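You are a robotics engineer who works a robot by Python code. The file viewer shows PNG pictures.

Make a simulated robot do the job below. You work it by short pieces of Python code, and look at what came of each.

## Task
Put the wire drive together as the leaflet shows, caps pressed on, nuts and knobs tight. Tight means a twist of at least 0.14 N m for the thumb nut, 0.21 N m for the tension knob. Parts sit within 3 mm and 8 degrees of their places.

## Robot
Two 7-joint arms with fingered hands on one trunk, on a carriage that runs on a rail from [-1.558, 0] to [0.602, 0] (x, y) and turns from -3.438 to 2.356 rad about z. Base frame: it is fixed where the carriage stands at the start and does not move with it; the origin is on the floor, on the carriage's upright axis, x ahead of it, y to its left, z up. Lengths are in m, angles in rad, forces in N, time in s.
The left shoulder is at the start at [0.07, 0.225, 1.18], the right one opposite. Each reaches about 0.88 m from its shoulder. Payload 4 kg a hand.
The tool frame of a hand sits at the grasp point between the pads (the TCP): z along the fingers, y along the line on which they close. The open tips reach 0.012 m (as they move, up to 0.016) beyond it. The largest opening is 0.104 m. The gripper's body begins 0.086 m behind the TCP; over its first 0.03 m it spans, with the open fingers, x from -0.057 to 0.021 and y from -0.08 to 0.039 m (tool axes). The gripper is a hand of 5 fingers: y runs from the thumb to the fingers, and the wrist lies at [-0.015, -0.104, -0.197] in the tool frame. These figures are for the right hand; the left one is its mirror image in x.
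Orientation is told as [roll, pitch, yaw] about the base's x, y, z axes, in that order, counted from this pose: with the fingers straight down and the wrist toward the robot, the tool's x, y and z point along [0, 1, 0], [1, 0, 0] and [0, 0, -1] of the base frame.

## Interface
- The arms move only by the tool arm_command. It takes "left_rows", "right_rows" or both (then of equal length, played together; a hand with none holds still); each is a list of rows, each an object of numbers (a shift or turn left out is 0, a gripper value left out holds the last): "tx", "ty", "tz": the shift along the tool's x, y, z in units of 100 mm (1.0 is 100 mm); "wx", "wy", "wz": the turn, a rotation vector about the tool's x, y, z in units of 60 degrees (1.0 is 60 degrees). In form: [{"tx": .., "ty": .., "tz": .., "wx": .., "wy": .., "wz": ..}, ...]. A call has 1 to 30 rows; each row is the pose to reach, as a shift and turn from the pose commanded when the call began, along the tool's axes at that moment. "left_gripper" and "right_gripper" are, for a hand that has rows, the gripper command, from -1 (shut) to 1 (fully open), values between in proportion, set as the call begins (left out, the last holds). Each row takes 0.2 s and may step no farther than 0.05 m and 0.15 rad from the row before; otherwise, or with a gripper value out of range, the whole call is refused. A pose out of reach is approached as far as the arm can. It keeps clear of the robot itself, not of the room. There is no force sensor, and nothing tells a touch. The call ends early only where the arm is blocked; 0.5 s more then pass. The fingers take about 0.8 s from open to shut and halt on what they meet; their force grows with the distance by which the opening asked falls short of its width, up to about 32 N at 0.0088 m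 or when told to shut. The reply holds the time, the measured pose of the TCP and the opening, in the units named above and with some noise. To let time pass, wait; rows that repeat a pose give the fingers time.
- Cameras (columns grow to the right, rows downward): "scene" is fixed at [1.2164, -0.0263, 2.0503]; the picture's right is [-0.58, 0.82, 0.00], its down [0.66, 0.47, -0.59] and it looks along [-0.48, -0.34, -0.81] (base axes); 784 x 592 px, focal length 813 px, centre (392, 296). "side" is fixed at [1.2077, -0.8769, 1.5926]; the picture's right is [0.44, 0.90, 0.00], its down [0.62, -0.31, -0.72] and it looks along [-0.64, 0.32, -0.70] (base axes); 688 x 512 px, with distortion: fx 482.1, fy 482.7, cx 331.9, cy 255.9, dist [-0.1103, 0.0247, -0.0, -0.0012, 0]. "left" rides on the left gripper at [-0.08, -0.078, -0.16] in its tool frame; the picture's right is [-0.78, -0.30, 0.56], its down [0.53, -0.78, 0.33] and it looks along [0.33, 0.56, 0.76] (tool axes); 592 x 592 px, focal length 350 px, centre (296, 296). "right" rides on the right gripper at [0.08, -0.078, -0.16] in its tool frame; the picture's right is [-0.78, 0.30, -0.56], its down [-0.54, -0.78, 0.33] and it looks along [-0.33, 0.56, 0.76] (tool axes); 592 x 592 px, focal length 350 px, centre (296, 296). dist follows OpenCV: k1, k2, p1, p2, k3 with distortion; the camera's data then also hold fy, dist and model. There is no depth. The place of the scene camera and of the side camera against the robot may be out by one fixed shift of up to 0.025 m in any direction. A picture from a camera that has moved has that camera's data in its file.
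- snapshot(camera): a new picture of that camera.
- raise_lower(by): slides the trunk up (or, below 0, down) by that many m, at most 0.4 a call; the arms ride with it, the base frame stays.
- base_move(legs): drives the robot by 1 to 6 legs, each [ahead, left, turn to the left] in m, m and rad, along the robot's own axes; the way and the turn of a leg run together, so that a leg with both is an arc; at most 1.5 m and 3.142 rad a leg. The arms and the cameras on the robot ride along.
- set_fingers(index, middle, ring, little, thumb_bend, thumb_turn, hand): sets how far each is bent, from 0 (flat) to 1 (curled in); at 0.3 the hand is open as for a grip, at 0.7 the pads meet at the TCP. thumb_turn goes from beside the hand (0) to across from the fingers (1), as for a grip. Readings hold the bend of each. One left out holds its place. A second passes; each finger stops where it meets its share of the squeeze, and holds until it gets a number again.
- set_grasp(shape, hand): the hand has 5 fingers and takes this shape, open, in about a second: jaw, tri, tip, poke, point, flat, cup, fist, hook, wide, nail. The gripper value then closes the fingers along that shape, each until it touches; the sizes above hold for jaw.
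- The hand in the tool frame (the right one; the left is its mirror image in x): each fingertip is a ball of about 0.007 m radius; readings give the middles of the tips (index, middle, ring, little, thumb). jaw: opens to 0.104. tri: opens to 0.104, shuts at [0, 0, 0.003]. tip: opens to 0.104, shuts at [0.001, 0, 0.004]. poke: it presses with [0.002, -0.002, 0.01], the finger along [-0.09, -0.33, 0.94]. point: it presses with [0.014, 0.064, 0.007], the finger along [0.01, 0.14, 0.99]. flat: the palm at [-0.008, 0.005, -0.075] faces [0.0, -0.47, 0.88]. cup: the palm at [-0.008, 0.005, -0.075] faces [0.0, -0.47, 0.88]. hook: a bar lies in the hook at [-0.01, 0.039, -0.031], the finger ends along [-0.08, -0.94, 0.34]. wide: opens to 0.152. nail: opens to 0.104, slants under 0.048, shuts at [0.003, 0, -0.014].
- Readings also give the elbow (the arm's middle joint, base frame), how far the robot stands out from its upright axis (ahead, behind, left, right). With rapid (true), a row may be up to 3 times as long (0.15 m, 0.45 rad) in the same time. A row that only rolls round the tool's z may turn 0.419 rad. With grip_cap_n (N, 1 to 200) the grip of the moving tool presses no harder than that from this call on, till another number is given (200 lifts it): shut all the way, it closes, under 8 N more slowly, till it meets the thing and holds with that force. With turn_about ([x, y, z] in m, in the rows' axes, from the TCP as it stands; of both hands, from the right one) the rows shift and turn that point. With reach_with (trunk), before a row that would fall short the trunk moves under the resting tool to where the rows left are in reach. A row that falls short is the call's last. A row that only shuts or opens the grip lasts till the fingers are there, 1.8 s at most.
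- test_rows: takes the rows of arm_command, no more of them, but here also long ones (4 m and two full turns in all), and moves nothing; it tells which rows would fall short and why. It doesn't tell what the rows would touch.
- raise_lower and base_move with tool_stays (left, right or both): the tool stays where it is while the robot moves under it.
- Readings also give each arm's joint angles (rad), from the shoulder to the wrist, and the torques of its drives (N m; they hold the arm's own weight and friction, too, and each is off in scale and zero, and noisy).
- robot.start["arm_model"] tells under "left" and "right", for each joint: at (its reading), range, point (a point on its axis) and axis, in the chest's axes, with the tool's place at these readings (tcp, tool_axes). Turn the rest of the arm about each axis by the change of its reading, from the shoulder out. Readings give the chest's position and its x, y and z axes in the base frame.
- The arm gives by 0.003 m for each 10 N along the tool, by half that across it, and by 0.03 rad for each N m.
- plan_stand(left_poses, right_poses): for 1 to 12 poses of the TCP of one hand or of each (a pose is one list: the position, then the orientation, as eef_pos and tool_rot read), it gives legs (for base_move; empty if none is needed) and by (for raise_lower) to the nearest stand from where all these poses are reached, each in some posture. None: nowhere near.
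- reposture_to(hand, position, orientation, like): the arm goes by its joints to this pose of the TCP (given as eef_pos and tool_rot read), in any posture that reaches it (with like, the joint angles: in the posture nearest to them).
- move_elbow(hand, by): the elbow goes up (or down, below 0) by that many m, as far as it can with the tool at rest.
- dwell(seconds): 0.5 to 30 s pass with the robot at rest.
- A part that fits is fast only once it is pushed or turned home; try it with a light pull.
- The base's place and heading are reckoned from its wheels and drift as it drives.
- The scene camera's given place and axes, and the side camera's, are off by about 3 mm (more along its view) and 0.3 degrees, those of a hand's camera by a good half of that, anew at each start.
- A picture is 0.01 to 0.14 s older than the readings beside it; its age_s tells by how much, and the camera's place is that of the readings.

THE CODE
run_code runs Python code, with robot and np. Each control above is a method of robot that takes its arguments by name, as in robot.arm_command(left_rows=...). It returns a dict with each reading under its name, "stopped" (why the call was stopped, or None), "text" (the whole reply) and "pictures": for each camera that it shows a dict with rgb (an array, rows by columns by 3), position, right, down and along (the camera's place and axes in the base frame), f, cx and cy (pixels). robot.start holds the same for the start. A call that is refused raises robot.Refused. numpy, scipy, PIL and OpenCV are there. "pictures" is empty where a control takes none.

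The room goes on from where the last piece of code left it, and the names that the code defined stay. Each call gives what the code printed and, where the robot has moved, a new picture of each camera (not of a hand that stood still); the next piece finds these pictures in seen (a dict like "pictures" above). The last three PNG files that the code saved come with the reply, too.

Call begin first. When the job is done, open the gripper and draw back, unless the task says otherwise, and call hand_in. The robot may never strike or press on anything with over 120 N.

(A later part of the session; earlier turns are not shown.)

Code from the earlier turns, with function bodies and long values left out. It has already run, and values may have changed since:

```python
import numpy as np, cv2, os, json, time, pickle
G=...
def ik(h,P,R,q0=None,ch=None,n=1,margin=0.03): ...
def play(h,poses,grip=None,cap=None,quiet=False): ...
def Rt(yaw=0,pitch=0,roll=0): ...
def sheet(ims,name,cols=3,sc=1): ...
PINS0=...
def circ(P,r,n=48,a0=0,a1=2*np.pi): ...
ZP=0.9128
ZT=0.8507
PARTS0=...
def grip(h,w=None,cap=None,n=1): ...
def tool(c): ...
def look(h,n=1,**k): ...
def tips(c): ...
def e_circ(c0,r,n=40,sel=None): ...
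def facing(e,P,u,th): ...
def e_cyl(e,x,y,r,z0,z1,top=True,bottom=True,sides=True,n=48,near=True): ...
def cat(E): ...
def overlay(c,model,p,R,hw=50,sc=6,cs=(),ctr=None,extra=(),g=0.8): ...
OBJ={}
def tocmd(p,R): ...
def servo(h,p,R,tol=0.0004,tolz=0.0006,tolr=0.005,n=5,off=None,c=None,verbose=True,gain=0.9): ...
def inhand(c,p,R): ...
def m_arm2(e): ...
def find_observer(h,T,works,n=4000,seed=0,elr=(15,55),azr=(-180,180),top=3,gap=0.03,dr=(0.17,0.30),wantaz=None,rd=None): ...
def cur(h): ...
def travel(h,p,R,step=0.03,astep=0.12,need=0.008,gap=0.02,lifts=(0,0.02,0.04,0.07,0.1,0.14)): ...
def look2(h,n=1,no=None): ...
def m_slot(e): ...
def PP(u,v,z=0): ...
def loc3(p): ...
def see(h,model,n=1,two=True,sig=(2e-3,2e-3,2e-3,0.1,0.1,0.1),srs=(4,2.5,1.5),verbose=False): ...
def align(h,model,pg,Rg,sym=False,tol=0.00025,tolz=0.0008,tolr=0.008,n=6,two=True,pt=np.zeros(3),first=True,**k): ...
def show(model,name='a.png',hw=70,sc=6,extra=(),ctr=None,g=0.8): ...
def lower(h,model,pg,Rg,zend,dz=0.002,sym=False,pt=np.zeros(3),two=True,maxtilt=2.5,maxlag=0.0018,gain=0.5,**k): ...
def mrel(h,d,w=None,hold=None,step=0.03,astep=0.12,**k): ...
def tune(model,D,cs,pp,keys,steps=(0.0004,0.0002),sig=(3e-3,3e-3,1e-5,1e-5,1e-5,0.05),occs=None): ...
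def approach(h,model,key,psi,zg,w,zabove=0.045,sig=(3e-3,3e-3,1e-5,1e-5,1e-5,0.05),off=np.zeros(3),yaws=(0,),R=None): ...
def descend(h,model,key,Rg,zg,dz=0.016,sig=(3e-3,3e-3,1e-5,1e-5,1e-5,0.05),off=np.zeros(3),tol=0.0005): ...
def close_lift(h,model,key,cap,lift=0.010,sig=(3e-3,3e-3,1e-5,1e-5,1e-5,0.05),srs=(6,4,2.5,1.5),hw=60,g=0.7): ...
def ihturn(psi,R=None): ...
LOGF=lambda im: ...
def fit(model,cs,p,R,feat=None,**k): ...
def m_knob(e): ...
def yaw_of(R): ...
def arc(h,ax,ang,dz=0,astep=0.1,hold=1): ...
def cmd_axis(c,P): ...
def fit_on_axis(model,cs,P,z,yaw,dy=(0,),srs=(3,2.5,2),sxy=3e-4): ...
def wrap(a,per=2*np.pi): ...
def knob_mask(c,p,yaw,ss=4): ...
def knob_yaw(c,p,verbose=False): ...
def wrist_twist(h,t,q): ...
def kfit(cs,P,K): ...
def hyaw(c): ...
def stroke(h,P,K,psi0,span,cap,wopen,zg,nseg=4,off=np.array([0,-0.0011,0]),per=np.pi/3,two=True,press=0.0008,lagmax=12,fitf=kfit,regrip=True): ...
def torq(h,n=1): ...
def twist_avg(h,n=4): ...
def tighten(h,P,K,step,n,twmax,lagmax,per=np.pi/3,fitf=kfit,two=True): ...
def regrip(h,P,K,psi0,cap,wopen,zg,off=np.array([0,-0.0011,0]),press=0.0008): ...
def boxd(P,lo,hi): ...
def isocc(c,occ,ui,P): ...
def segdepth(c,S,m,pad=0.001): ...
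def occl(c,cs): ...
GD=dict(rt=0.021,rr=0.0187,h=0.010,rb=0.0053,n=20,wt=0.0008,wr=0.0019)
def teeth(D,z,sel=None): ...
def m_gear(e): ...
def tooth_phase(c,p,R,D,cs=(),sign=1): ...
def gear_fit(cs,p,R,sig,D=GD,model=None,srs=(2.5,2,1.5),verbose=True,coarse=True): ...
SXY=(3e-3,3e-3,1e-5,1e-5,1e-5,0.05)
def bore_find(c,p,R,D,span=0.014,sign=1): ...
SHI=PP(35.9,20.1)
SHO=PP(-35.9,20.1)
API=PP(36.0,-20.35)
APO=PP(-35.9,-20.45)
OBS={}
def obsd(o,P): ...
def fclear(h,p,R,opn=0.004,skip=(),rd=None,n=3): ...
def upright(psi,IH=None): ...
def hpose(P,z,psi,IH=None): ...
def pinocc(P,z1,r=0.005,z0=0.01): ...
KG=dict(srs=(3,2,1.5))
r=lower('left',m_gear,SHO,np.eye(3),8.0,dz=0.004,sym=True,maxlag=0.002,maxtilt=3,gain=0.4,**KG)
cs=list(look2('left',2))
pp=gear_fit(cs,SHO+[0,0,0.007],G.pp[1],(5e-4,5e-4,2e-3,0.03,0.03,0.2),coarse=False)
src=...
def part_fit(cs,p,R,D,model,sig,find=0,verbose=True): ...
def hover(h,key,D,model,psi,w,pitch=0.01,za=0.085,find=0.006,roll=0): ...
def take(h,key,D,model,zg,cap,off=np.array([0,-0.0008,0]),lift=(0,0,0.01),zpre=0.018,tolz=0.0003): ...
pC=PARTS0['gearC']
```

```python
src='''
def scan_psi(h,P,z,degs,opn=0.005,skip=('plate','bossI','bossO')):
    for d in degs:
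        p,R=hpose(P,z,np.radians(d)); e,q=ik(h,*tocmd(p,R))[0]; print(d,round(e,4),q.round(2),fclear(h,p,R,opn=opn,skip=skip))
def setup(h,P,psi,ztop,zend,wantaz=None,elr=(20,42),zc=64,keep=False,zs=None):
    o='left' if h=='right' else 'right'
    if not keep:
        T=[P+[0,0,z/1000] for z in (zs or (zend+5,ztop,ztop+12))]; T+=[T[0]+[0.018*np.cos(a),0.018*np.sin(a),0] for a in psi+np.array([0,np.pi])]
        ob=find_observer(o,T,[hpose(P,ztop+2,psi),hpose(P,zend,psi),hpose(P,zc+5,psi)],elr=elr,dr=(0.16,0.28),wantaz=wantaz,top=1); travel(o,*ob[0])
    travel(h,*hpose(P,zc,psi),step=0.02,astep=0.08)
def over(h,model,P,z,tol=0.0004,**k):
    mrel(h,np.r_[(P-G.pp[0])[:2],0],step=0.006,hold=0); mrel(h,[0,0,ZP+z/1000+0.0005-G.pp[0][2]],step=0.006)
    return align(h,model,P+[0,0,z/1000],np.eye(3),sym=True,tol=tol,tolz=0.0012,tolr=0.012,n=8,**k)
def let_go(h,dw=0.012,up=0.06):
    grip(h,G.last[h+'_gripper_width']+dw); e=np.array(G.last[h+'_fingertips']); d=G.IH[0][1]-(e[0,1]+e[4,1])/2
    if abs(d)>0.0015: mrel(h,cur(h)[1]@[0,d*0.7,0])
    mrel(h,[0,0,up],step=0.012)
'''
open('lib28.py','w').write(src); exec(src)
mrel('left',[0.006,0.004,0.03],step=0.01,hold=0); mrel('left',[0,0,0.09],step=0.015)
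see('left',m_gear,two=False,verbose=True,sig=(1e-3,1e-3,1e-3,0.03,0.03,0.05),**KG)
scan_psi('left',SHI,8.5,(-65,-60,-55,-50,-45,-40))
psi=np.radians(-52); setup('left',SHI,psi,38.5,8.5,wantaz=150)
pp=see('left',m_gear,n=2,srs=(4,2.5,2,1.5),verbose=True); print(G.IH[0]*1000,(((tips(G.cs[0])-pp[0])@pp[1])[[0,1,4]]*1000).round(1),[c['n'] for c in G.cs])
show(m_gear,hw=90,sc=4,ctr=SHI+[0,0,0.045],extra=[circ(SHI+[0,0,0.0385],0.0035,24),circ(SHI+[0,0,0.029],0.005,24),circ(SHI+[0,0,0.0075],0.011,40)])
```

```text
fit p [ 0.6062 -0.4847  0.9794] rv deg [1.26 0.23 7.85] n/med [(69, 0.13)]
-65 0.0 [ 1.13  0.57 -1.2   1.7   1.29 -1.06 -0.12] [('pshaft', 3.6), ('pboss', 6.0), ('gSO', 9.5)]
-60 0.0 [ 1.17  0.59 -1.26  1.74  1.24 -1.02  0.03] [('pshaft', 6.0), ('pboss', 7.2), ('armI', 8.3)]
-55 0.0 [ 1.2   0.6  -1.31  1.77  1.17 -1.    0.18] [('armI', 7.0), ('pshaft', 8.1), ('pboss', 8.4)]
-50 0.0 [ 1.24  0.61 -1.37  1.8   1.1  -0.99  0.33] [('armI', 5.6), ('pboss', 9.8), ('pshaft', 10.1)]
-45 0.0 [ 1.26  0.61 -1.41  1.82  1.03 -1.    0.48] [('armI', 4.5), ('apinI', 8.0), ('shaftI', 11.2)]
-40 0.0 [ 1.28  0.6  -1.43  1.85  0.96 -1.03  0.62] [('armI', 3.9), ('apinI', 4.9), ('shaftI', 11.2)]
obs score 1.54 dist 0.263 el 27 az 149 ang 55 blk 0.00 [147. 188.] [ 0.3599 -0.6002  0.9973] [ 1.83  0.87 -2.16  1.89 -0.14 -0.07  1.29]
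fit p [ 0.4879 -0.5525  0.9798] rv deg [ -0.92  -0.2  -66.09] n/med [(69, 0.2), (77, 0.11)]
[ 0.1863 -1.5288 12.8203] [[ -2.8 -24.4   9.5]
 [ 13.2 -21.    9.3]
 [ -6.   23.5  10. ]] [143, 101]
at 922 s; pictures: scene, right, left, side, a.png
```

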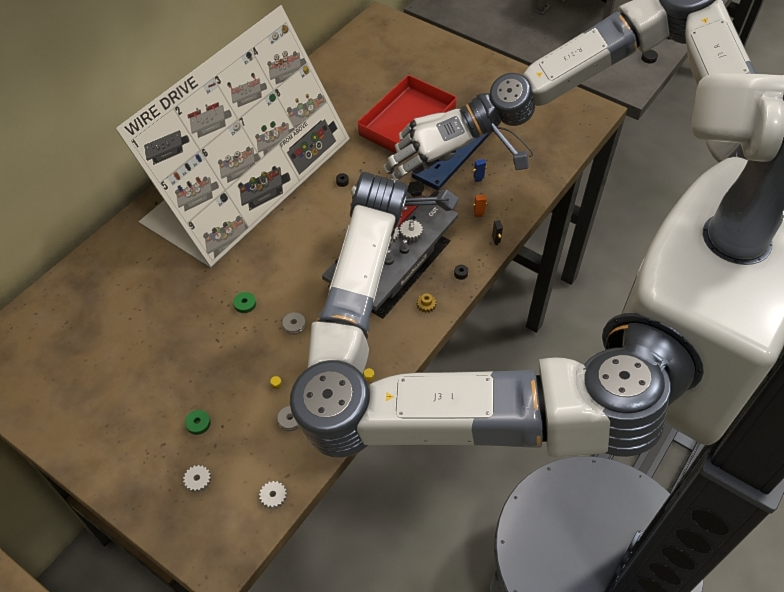

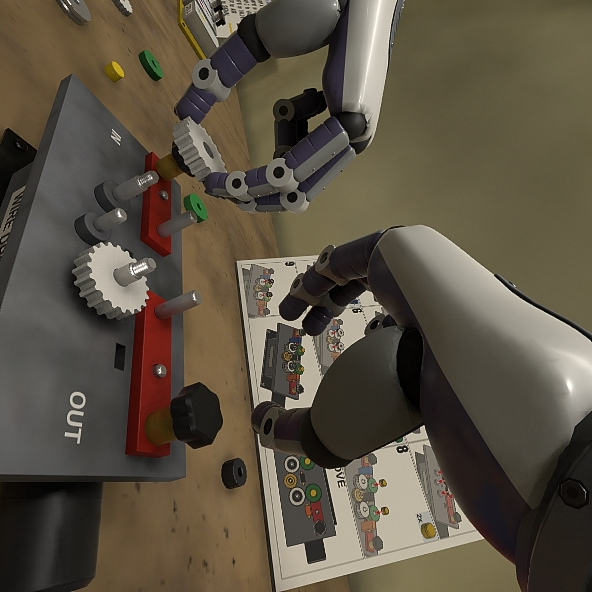

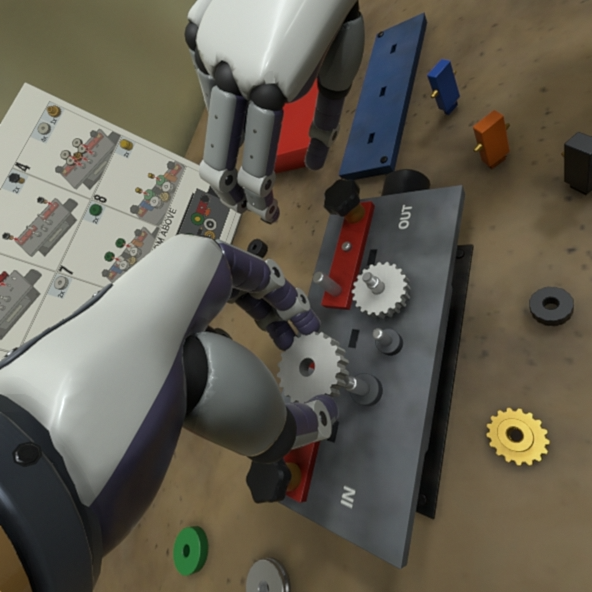

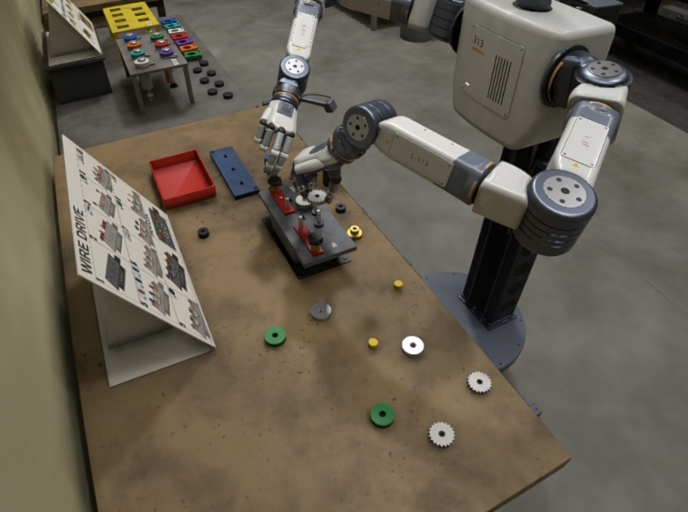

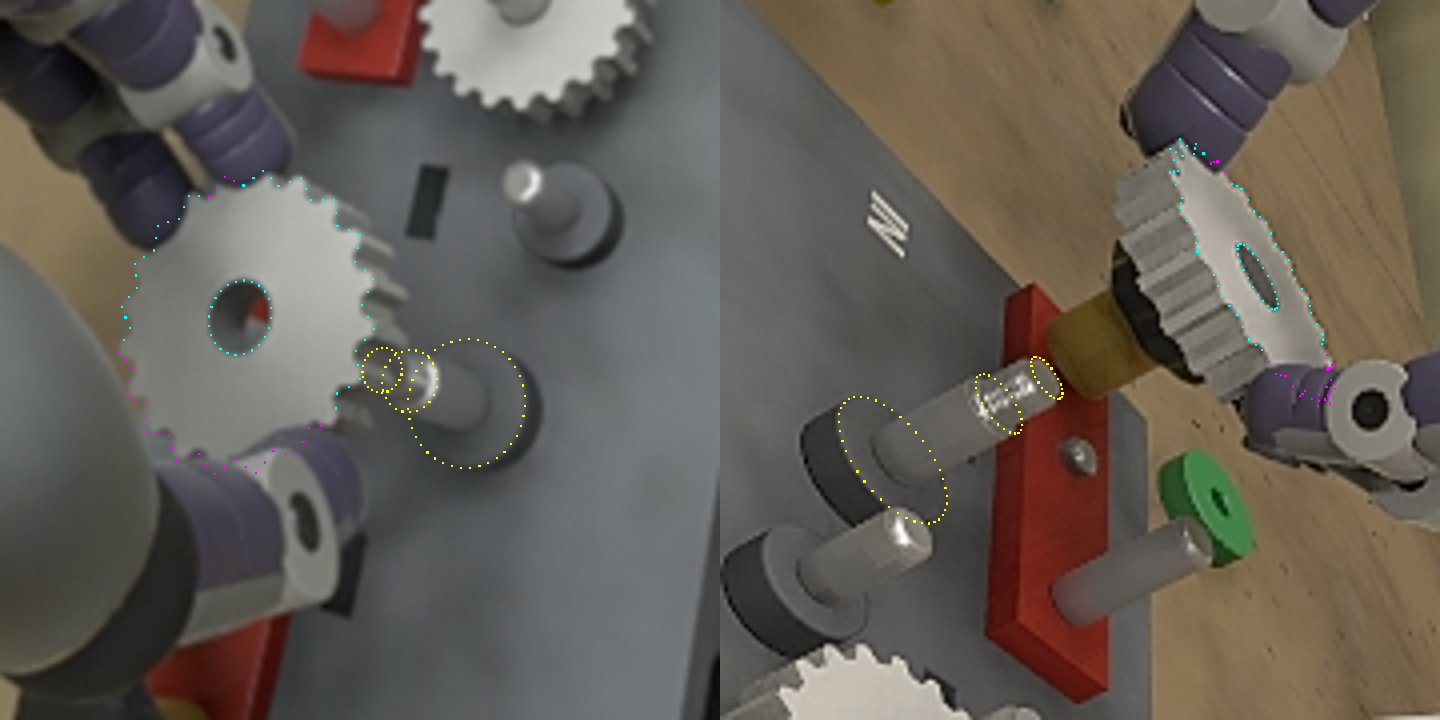

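```python
PV=list(G.cs)
src='''
def put_shaft(h,model,P,zend,zsh=29,ztop=38.5,**k):
    G.occS=pinocc(P,ztop/1000)
    if not over(h,model,P,ztop+3,**k): return 'not aligned'
    r=lower(h,model,P,np.eye(3),zsh+1.5,dz=0.0037,sym=True,maxlag=0.0018,gain=0.5,**k)
    if r!='down': return r
    r=lower(h,model,P,np.eye(3),max(zsh-4.5,zend),dz=0.002,sym=True,maxlag=0.0018,gain=0.5,maxtilt=3,**k)
    if r!='down' or zend>=zsh-4.5: return r
    return lower(h,model,P,np.eye(3),zend,dz=0.004,sym=True,maxlag=0.0022,maxtilt=3,gain=0.4,**k)
'''
open('lib29.py','w').write(src); exec(src)
r=put_shaft('left',m_gear,SHI,8.3,**KG); print(r)
if r=='down':
    let_go('left'); cs=list(look2('left',2)); pp=gear_fit(cs,SHI+[0,0,0.0075],G.pp[1],(5e-4,5e-4,2e-3,0.03,0.03,0.2),coarse=False); print('seated',loc3(pp[0])); PV+=cs
show(m_gear,hw=80,sc=4,ctr=G.pp[0]+[0,0,0.005])
```

```text
at [35.44 20.94 42.27] err [-0.46  0.84  0.77] deg [ 0.39  1.18 -0.  ] [(70, 0.29), (79, 0.23)] w 0.0336
  at [35.28 19.69 41.39] err [-0.62 -0.41 -0.11] deg [ 0.01  0.26 -0.  ] [(70, 0.25), (82, 0.19)] w 0.0336
  at [35.68 20.28 41.26] err [-0.22  0.18 -0.24] deg [ 0.17  0.24 -0.  ] [(69, 0.28), (80, 0.19)] w 0.0336
  at [36.43 19.97 37.79] lag 0.23 deg [ 0.14  0.27 -0.  ] [(69, 0.23), (82, 0.14)] w 0.0336 F [-0.3 -0.5 -0.1]
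  at [35.94 20.4  33.5 ] lag -0.37 deg [ 0.17  0.4  -0.  ] [(70, 0.18), (80, 0.14)] w 0.0336 F [-0.5 -0.9 -0.4]
  at [35.86 20.4  30.03] lag -0.47 deg [ 0.13  0.43 -0.  ] [(69, 0.21), (78, 0.12)] w 0.0336 F [-0.6 -0.8 -0.3]
  at [35.23 20.03 28.46] lag 0.43 deg [ 0.15  0.5  -0.  ] [(68, 0.2), (72, 0.13)] w 0.0336 F [ 0.3  0.1 -0. ]
  at [35.93 20.7  25.64] lag -0.39 deg [-0.08  0.21 -0.  ] [(55, 0.2), (64, 0.16)] w 0.0337 F [0.8 0.8 0.2]
  at [35.98 19.89 24.83] lag 0.33 deg [ 0.94  0.93 -0.  ] [(53, 0.2), (66, 0.14)] w 0.0337 F [-0.  -0.9 -0.5]
  at [35.96 19.84 21.28] lag 0.45 deg [ 0.42  0.52 -0.  ] [(48, 0.2), (59, 0.14)] w 0.0337 F [1.  1.2 1.2]
  at [36.   19.8  17.54] lag 0.71 deg [ 0.11  0.53 -0.  ] [(45, 0.18), (57, 0.12)] w 0.0337 F [ 0.1  0.9 -0.1]
  at [35.83 19.71 13.41] lag 0.58 deg [ 0.05  0.72 -0.  ] [(45, 0.18), (58, 0.13)] w 0.0337 F [0.6 1.2 1. ]
  at [35.8  20.11  8.94] lag 0.11 deg [ 0.2   0.54 -0.  ] [(44, 0.18), (56, 0.1)] w 0.0337 F [0.8 1.8 1. ]
  at [35.56 20.58  8.01] lag -0.29 deg [-0.27  0.46 -0.  ] [(47, 0.21), (57, 0.1)] w 0.0337 F [0.1 1.6 0.4]
down
fit p [ 0.4876 -0.55    0.9204] rv deg [ -0.1   -0.16 -66.39] n/med [(84, 0.13), (83, 0.12)]
seated [35.61 20.55  7.61]
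at 936 s; pictures: scene, left, side, a.png
```

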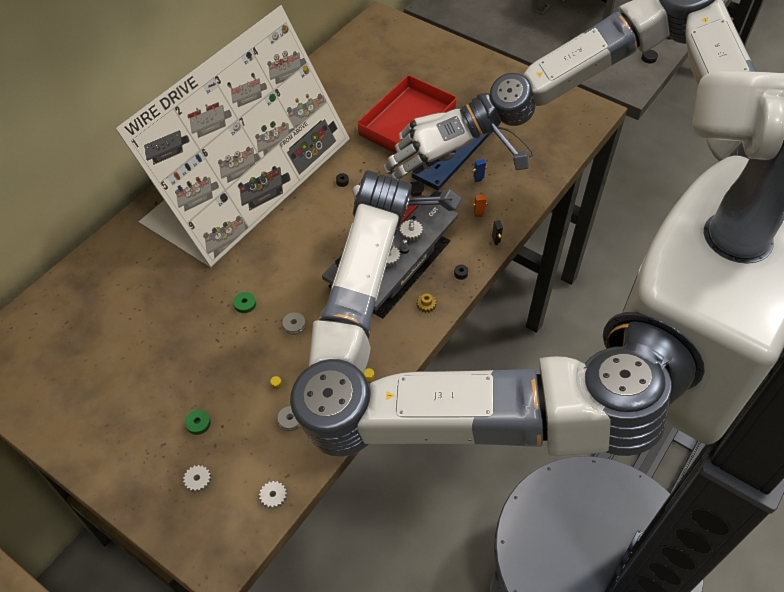

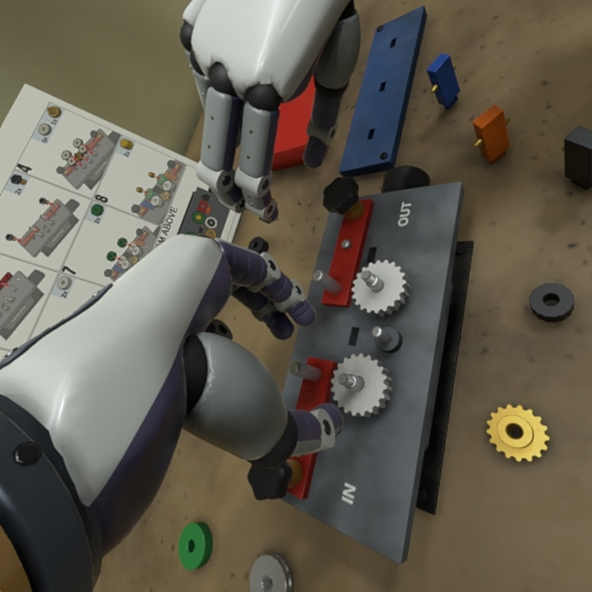

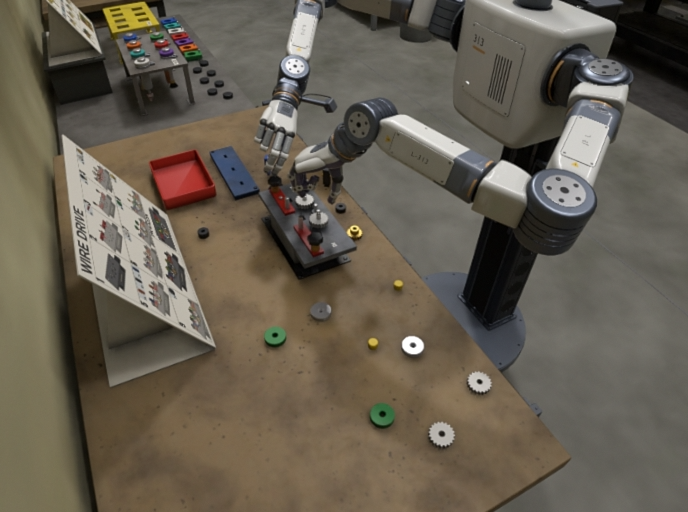

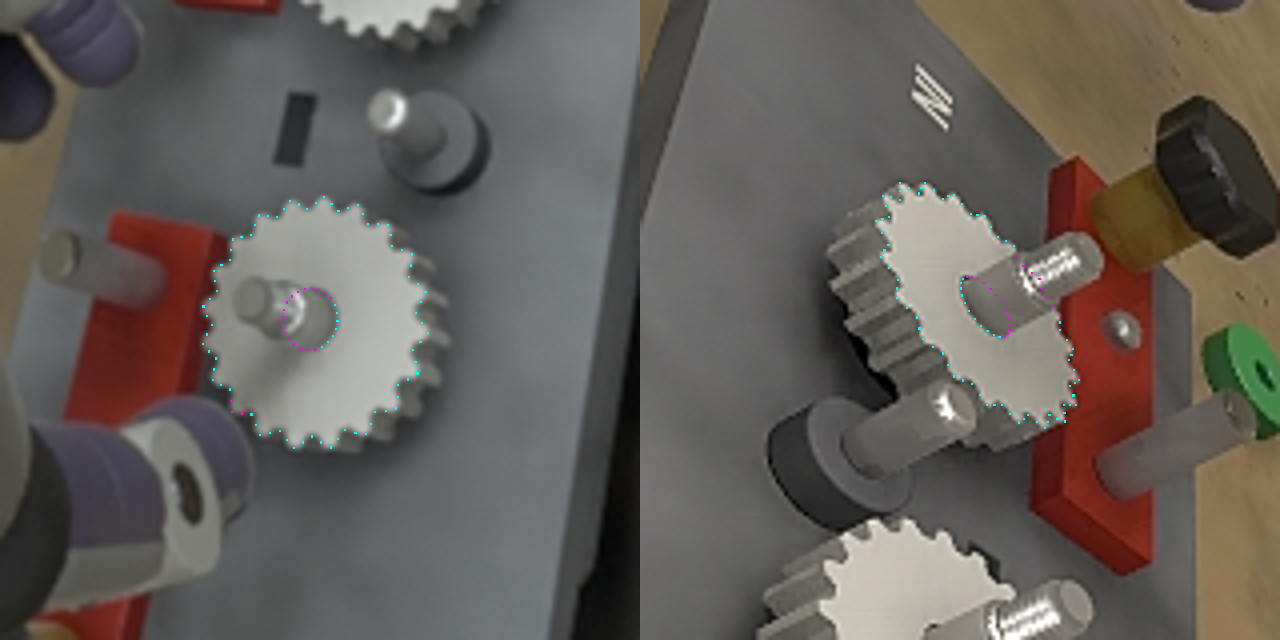

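```python
OBS['gSI']=('c',35.9,20.1,20,7,17.5); PINS0.append((0.036,0.02,0.023,0.018)); G.occS=[]
def m_apin(e):
    E=e_cyl(e,0,0,0.005,0.0075,0.036,top=False,bottom=False)
    E=[(P[(P[:,2]>0.012)],T[(P[:,2]>0.012)]) for P,T in E]
    E.append(e_circ((0,0,0.0075),0.005,40,lambda P,u:facing(e,P,u,0.15)))
    E.append(e_circ((0,0,0.0375),0.0038,40,lambda P,u:facing(e,P,-u,0.3)))
    return cat(E)
ims=[]
for nm,P in(('I',API),('O',APO)):
    q=fit(m_apin,PV,P,np.eye(3),sig=(1e-3,1e-3,1e-3,1e-5,1e-5,1e-5),srs=(3,2,1.5)); print(nm,loc3(q[0]))
    ims+=[overlay(c,m_apin,*q,hw=35,sc=6,cs=PV,ctr=P+[0,0,0.02]) for c in PV[2:]]
sheet(ims,'a.png',cols=4)
for k in('gearA','gearB','greyA','greenA'):
    for d in(-30,0,30):
        e,q=ik('left',*tocmd(PARTS0[k]+[0,0,0.013],Rt(np.radians(d),0.01)))[0]; print(k,d,round(e,4),q.round(2))
```

```text
fit p [ 0.4875 -0.5905  0.9139] rv deg [-0.  0. -0.] n/med [(12, 0.36), (60, 0.15), (58, 0.47), (57, 0.11)]
I [ 35.54 -20.03   1.12]
fit p [ 0.4162 -0.591   0.9132] rv deg [-0.  0. -0.] n/med [(49, 0.28), (63, 0.13), (50, 0.29), (64, 0.16)]
O [-35.83 -20.47   0.42]
gearA -30 0.0 [ 1.17  1.58 -1.61  1.75  1.89 -0.54 -0.62]
gearA 0 0.0 [ 1.16  1.61 -1.64  1.95  0.96 -0.55  0.68]
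gearA 30 0.0 [ 1.12  1.53 -1.58  2.05  0.61 -0.96  1.45]
gearB -30 0.0 [ 0.93  1.24 -1.14  1.22  1.92 -0.82 -0.81]
gearB 0 0.0 [ 1.13  1.33 -1.46  1.47  1.35 -0.6   0.24]
gearB 30 0.0 [ 1.1   1.29 -1.42  1.59  0.82 -0.9   1.13]
greyA -30 0.0 [ 1.13  1.32 -1.5   1.83  1.37 -0.6   0.01]
greyA 0 0.0 [ 1.05  1.3  -1.44  1.98  0.74 -0.85  0.99]
greyA 30 0.0 [ 1.03  1.17 -1.39  2.02  0.57 -1.3   1.54]
greenA -30 0.0 [ 1.02  1.03 -1.14  1.14  1.71 -0.85 -0.62]
greenA 0 0.0 [ 1.15  1.1  -1.4   1.38  1.17 -0.71  0.41]
greenA 30 0.0 [ 1.13  1.04 -1.36  1.46  0.76 -1.04  1.16]
at 936 s; pictures: a.png
```

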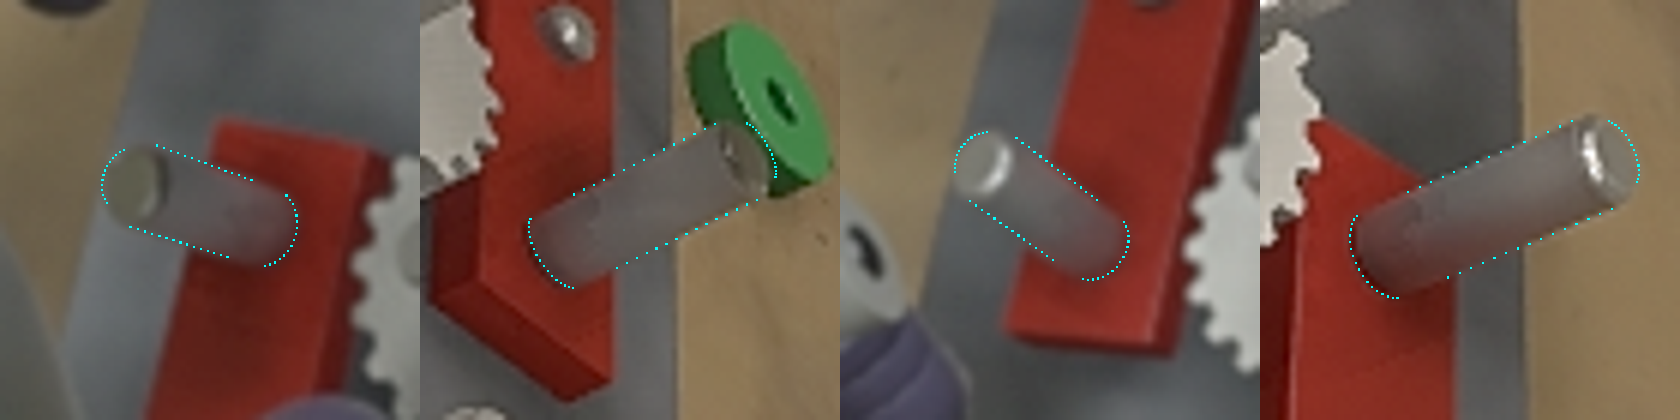

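```python
for nm,P,ak in(('I',API,'armI'),('O',APO,'armO')):
    q=fit(m_apin,PV,P+[0,0,0.0004],np.eye(3),sig=(1e-3,1e-3,1e-5,1e-5,1e-5,1e-5),srs=(3,2,1.5)); print(nm,loc3(q[0]))
    def m_(e):
        P_,T_=m_arm2(e); k=P_[:,0]<0.015; return P_[k],T_[k]
    a=fit(m_,PV,*OBJ[ak],sig=(5e-4,5e-4,1e-5,1e-5,1e-5,0.01),srs=(2,1.5)); print(loc3(a[0]+a[1]@[-0.0398,0,0]))
hover('left','gearB',GD,m_gear,np.radians(10),0.045); 
take('left','gearB',GD,m_gear,0.0127,6)
```

```text
fit p [ 0.4877 -0.5907  0.9132] rv deg [-0. -0. -0.] n/med [(13, 0.65), (60, 0.33), (59, 0.42), (57, 0.38)]
I [ 35.73 -20.21   0.4 ]
fit p [ 0.5275 -0.5902  0.9133] rv deg [ 0.26 -0.08  0.44] n/med [(35, 0.53), (199, 0.19), (97, 0.45), (178, 0.25)]
[ 35.68 -20.02   0.42]
fit p [ 0.4162 -0.591   0.9132] rv deg [-0.  0. -0.] n/med [(49, 0.26), (63, 0.13), (49, 0.25), (64, 0.16)]
O [-35.82 -20.48   0.4 ]
fit p [ 0.3763 -0.5904  0.9134] rv deg [ -0.34  -0.1  179.47] n/med [(177, 0.31), (176, 0.17), (184, 0.31), (173, 0.15)]
[-35.92 -20.27   0.55]
fit p [ 0.9727 -0.5656  0.8507] rv deg [0.  0.  0.1] n/med [(104, 0.11)]
moved by [-2.3  0.4 -0. ] n 189
servo left it 1 err mm [-0.35  0.31  0.43] mrad [0.1 1.8 0.7]
fit p [ 0.9727 -0.5656  0.8507] rv deg [0.   0.   0.04] n/med [(88, 0.14)]
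servo left it 1 err mm [ 0.14  0.07 -0.13] mrad [-0.4  2.1  0.3]
fit p [ 0.9725 -0.5654  0.8507] rv deg [0.  0.  0.2] n/med [(72, 0.15)]
shut 0.0326 in hand [ 0.19 -1.22 12.5 ] [8.8 8.5 8.7]
fit p [ 0.9722 -0.5658  0.8599] rv deg [ 0.48  0.36 -0.12] n/med [(71, 0.15)]
lifted 9.2 0.0327 in hand [ 0.36 -1.27 12.81]
at 948 s; pictures: scene, left, side, a.png
```

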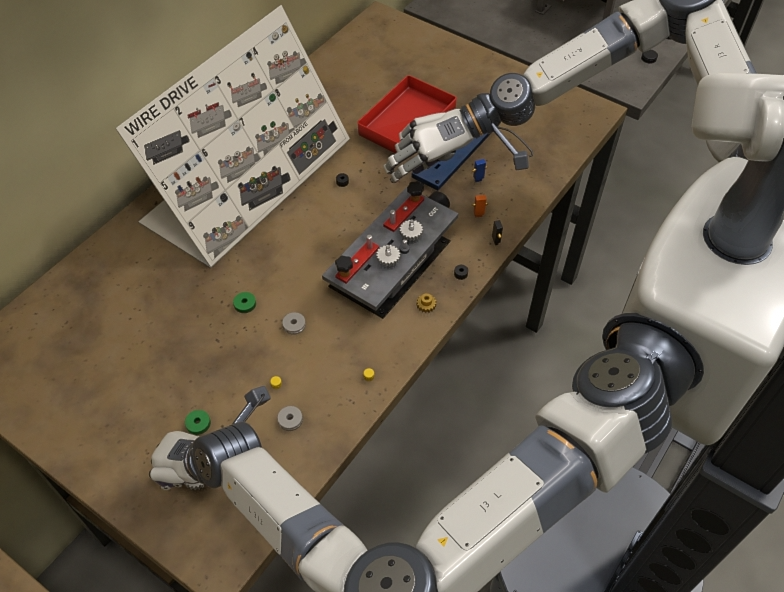

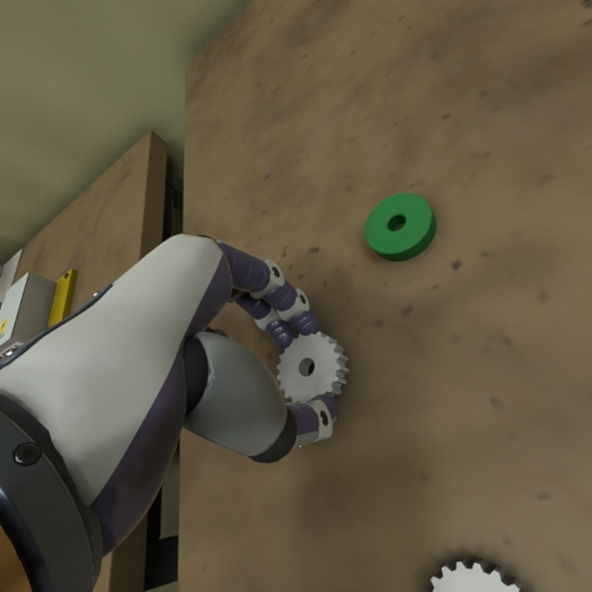

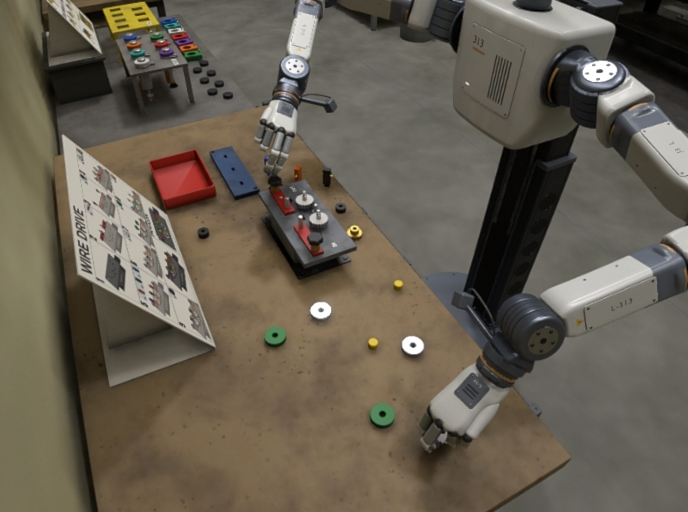

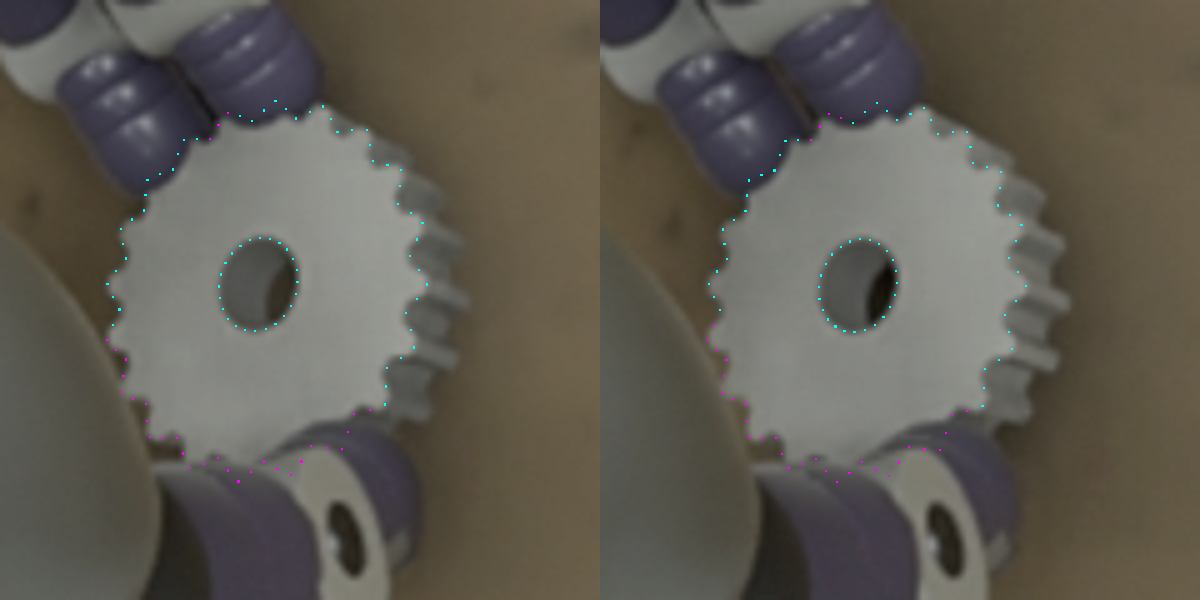

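```python
API=PP(35.7,-20.12); APO=PP(-35.87,-20.4); GY={'SO':np.radians(-25.9),'SI':np.radians(-66.4)}
mrel('left',[0,0,0.03],step=0.01,hold=0); mrel('left',[0,0,0.085],step=0.02)
travel('left',np.array([0.70,-0.57,1.0]),Rt(-0.3),step=0.025,astep=0.08)
see('left',m_gear,two=False,verbose=True,sig=(1e-3,1e-3,1e-3,0.03,0.03,0.05),**KG)
scan_psi('left',APO,8.5,(-75,-70,-65,-60,-55,-50,-45,-40),skip=('plate','armO'))
def mesh_psi(th,psi0):
    y=yaw_of(upright(psi0)@G.IH[1]); return psi0+wrap(th-y,np.pi/10)
print(np.degrees(mesh_psi(-GY['SO']-np.pi/20,np.radians(-55))))
```

```text
fit p [ 0.6983 -0.5723  0.9897] rv deg [  1.17   0.6  -27.1 ] n/med [(70, 0.09)]
-75 0.0 [ 1.24  0.32 -1.29  1.36  1.47 -1.03 -0.4 ] [('pivO', 1.0), ('knobO', 3.2), ('apinO', 11.5)]
-70 0.0 [ 1.26  0.34 -1.33  1.4   1.41 -0.99 -0.26] [('pivO', 1.2), ('knobO', 4.4), ('gSO', 10.5)]
-65 0.0 [ 1.28  0.35 -1.37  1.44  1.35 -0.96 -0.11] [('pivO', 1.9), ('knobO', 6.3), ('gSO', 8.4)]
-60 0.0 [ 1.29  0.36 -1.4   1.47  1.27 -0.94  0.04] [('pivO', 3.2), ('gSO', 6.2), ('knobO', 8.8)]
-55 0.0 [ 1.3   0.36 -1.42  1.5   1.2  -0.94  0.19] [('gSO', 4.0), ('pivO', 4.9), ('apinO', 11.5)]
-50 0.0 [ 1.31  0.36 -1.44  1.53  1.12 -0.96  0.33] [('gSO', 1.9), ('pivO', 7.0), ('apinO', 11.5)]
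-45 0.0 [ 1.31  0.36 -1.45  1.55  1.04 -0.98  0.47] [('gSO', -0.5), ('pivO', 9.2), ('bossO', 11.3)]
-40 0.0 [ 1.31  0.35 -1.45  1.57  0.97 -1.02  0.6 ] [('gSO', -3.1), ('bossO', 9.1), ('shaftO', 9.8)]
-63.012379301590734
at 954 s; pictures: scene, left, side
```

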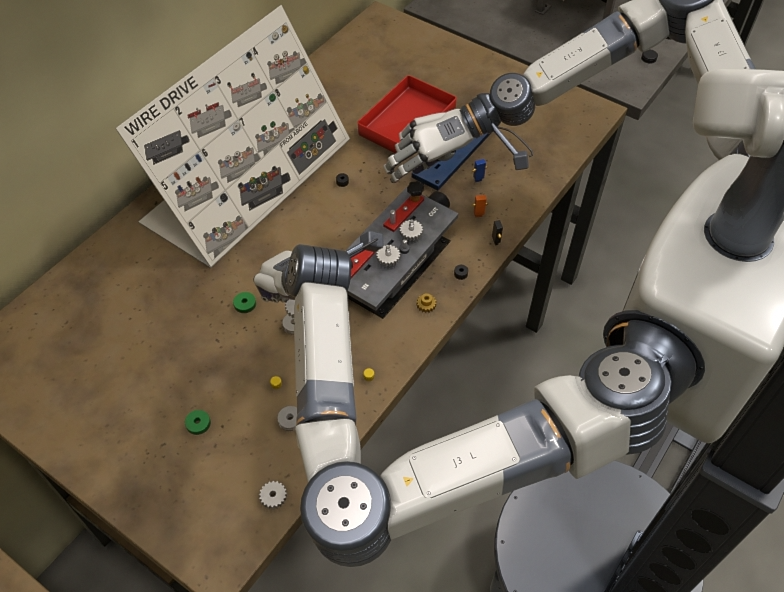

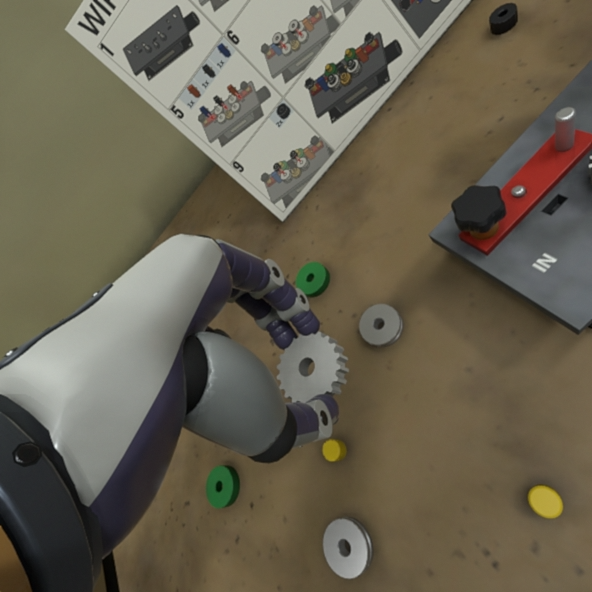

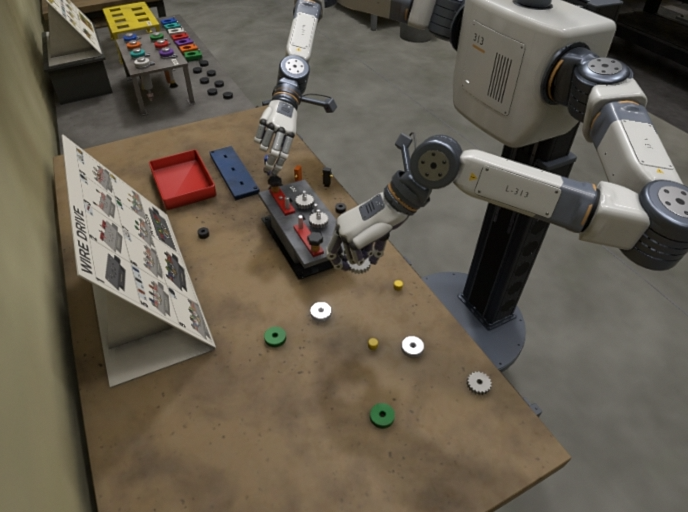

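```python
psi=np.radians(-63); setup('left',APO,psi,38,9.5,wantaz=140)
pp=see('left',m_gear,n=2,srs=(4,2.5,2,1.5),verbose=True); print(G.IH[0]*1000,(((tips(G.cs[0])-pp[0])@pp[1])[[0,1,4]]*1000).round(1),[c['n'] for c in G.cs])
q=fit(m_apin,G.cs,APO+[0,0,0.0004],np.eye(3),sig=(1e-3,1e-3,1e-5,1e-5,1e-5,1e-5),srs=(3,2,1.5)); print(loc3(q[0]))
show(m_gear,hw=90,sc=4,ctr=APO+[0,0,0.045],extra=[circ(APO+[0,0,0.038],0.004,24),circ(APO+[0,0,0.0079],0.005,24)])
```

```text
obs score 1.32 dist 0.245 el 22 az 141 ang 60 blk 0.00 [134.  92.] [ 0.2572 -0.6372  0.9916] [ 1.82  1.   -2.22  1.9  -0.27 -0.31  1.29]
fit p [ 0.415  -0.5946  0.9787] rv deg [ -0.64  -0.39 -72.35] n/med [(72, 0.19), (78, 0.13)]
[ 0.4954 -1.3061 12.4962] [[ -4.5 -24.7   8.9]
 [ 12.7 -22.9   8.9]
 [ -4.9  24.3   8.5]] [96, 133]
fit p [ 0.4166 -0.5914  0.9132] rv deg [-0.  0.  0.] n/med [(49, 0.7), (57, 0.53)]
[-35.38 -20.91   0.4 ]
at 959 s; pictures: scene, right, left, side, a.png
```

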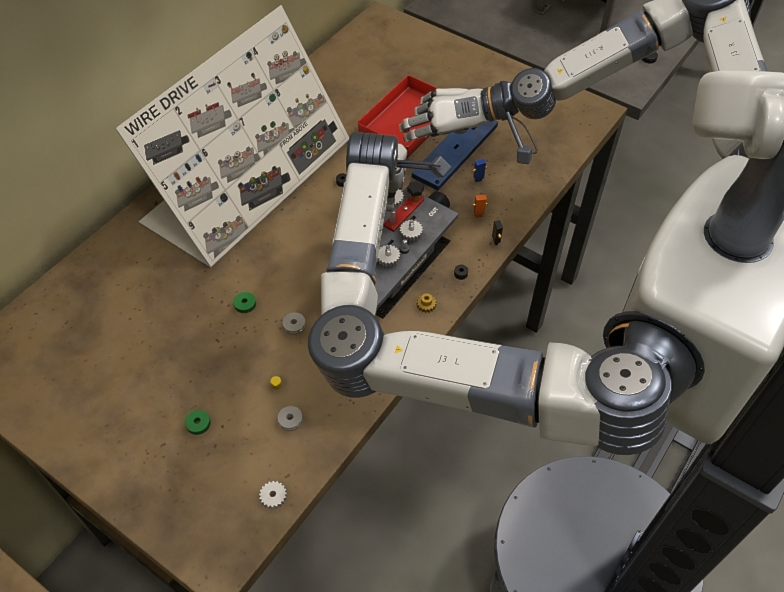

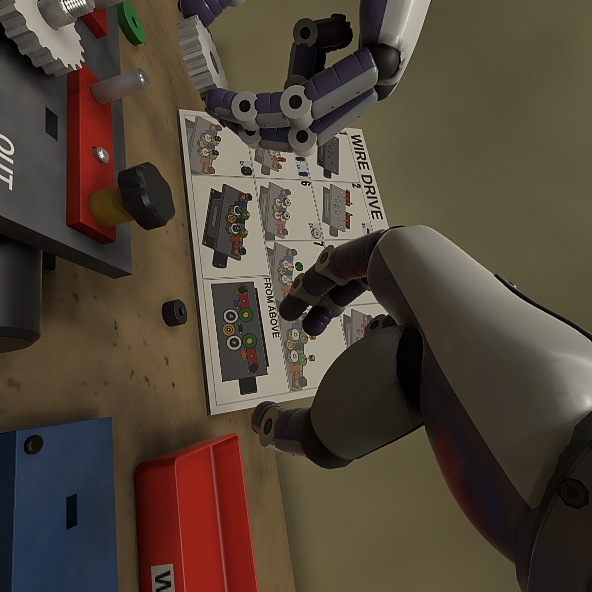

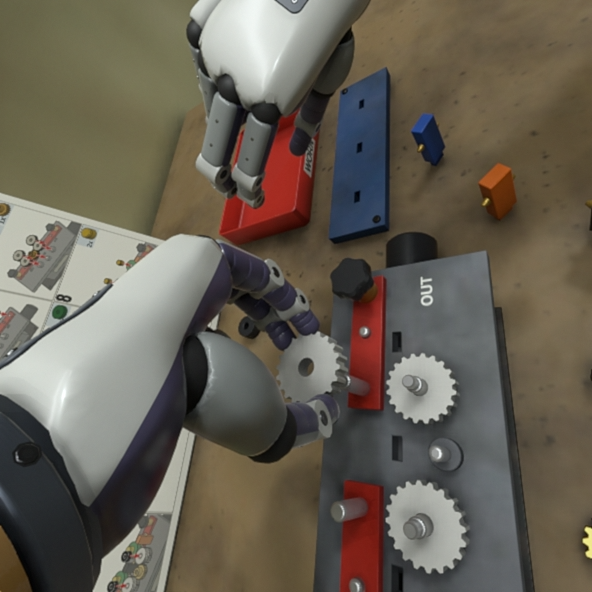

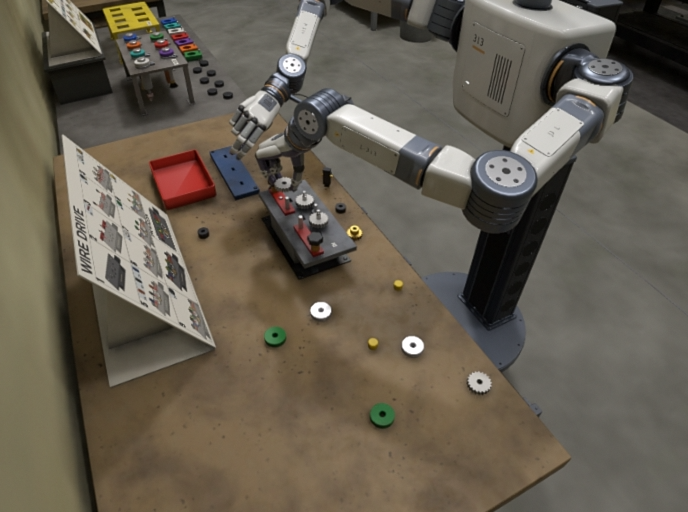

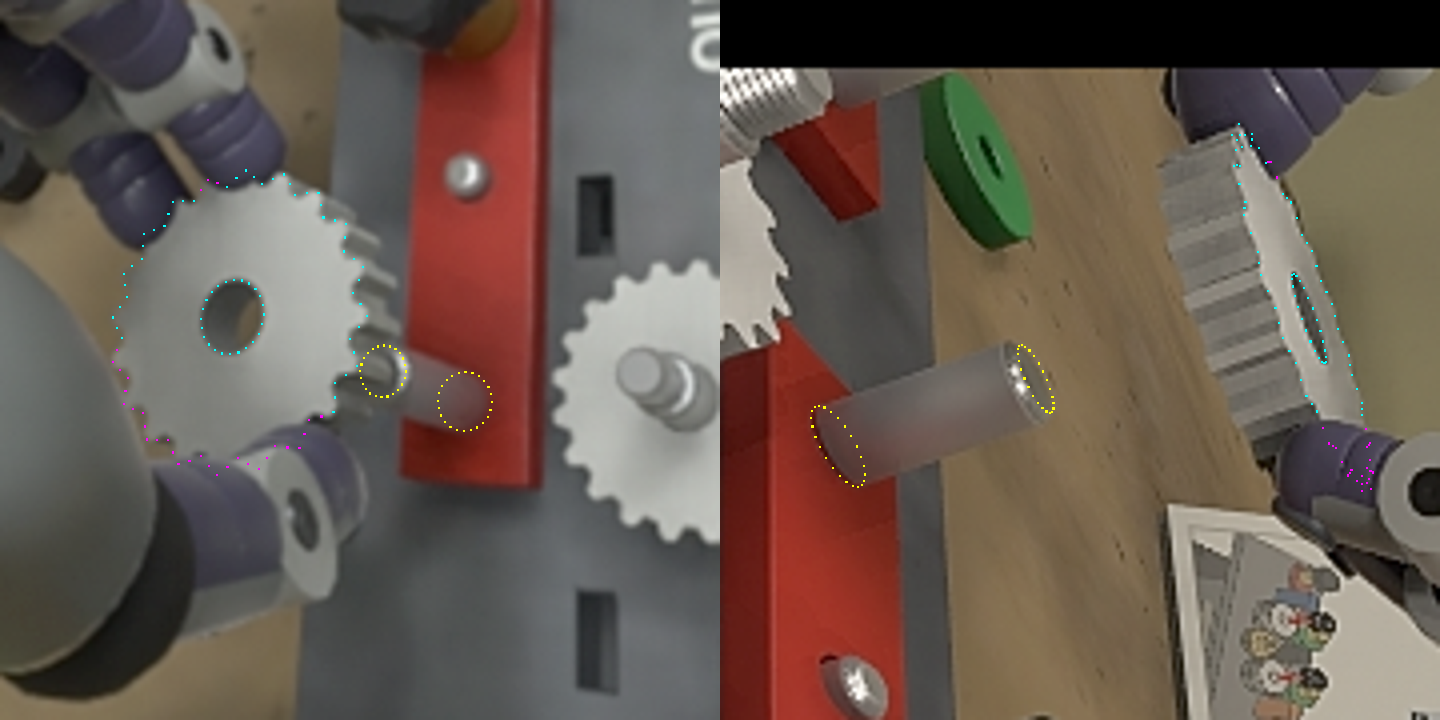

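```python
r=put_shaft('left',m_gear,APO,9.3,zsh=38,ztop=38,**KG); print(r, np.degrees(wrap(yaw_of(G.pp[1])+GY['SO']+np.pi/20,np.pi/10)))
if r=='down':
    let_go('left',dw=0.010); cs=list(look2('left',2)); pp=gear_fit(cs,APO+[0,0,0.0078],G.pp[1],(5e-4,5e-4,2e-3,0.03,0.03,0.2),coarse=False); print('seated',loc3(pp[0]))
show(m_gear,hw=80,sc=4,ctr=G.pp[0]+[0,0,0.005])
```

```text
at [-35.49 -19.07  41.97] err [0.38 1.33 0.97] deg [-0.59  0.49 -0.  ] [(71, 0.2), (79, 0.12)] w 0.0326
  at [-34.91 -21.01  40.66] err [ 0.96 -0.61 -0.34] deg [ 0.29  0.96 -0.  ] [(74, 0.19), (79, 0.11)] w 0.0318
  at [-35.26 -20.94  40.83] err [ 0.61 -0.54 -0.17] deg [ 0.66 -0.2  -0.  ] [(74, 0.2), (80, 0.13)] w 0.0329
  at [-36.57 -18.87  41.37] err [-0.7   1.53  0.37] deg [ 0.11 -0.3  -0.  ] [(74, 0.21), (80, 0.12)] w 0.0329
  at [-35.96 -21.02  41.09] err [-0.09 -0.62  0.09] deg [ 0.22 -0.34 -0.  ] [(74, 0.2), (80, 0.11)] w 0.0329
  at [-36.25 -20.68  41.24] err [-0.38 -0.28  0.24] deg [ 0.3  -0.43 -0.  ] [(75, 0.2), (79, 0.13)] w 0.0329
  at [-36.   -19.98  42.1 ] err [-0.13  0.42  1.1 ] deg [ 0.02 -0.   -0.  ] [(75, 0.23), (79, 0.13)] w 0.0331
  at [-35.38 -20.72  40.93] err [ 0.49 -0.32 -0.07] deg [-0.03  0.07 -0.  ] [(73, 0.2), (79, 0.13)] w 0.0331
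  at [-35.73 -19.91  40.98] err [ 0.14  0.49 -0.02] deg [-0.01  0.06 -0.  ] [(74, 0.22), (79, 0.11)] w 0.0331
not aligned 0.4262501030140494
at 965 s; pictures: scene, left, side, a.png
```

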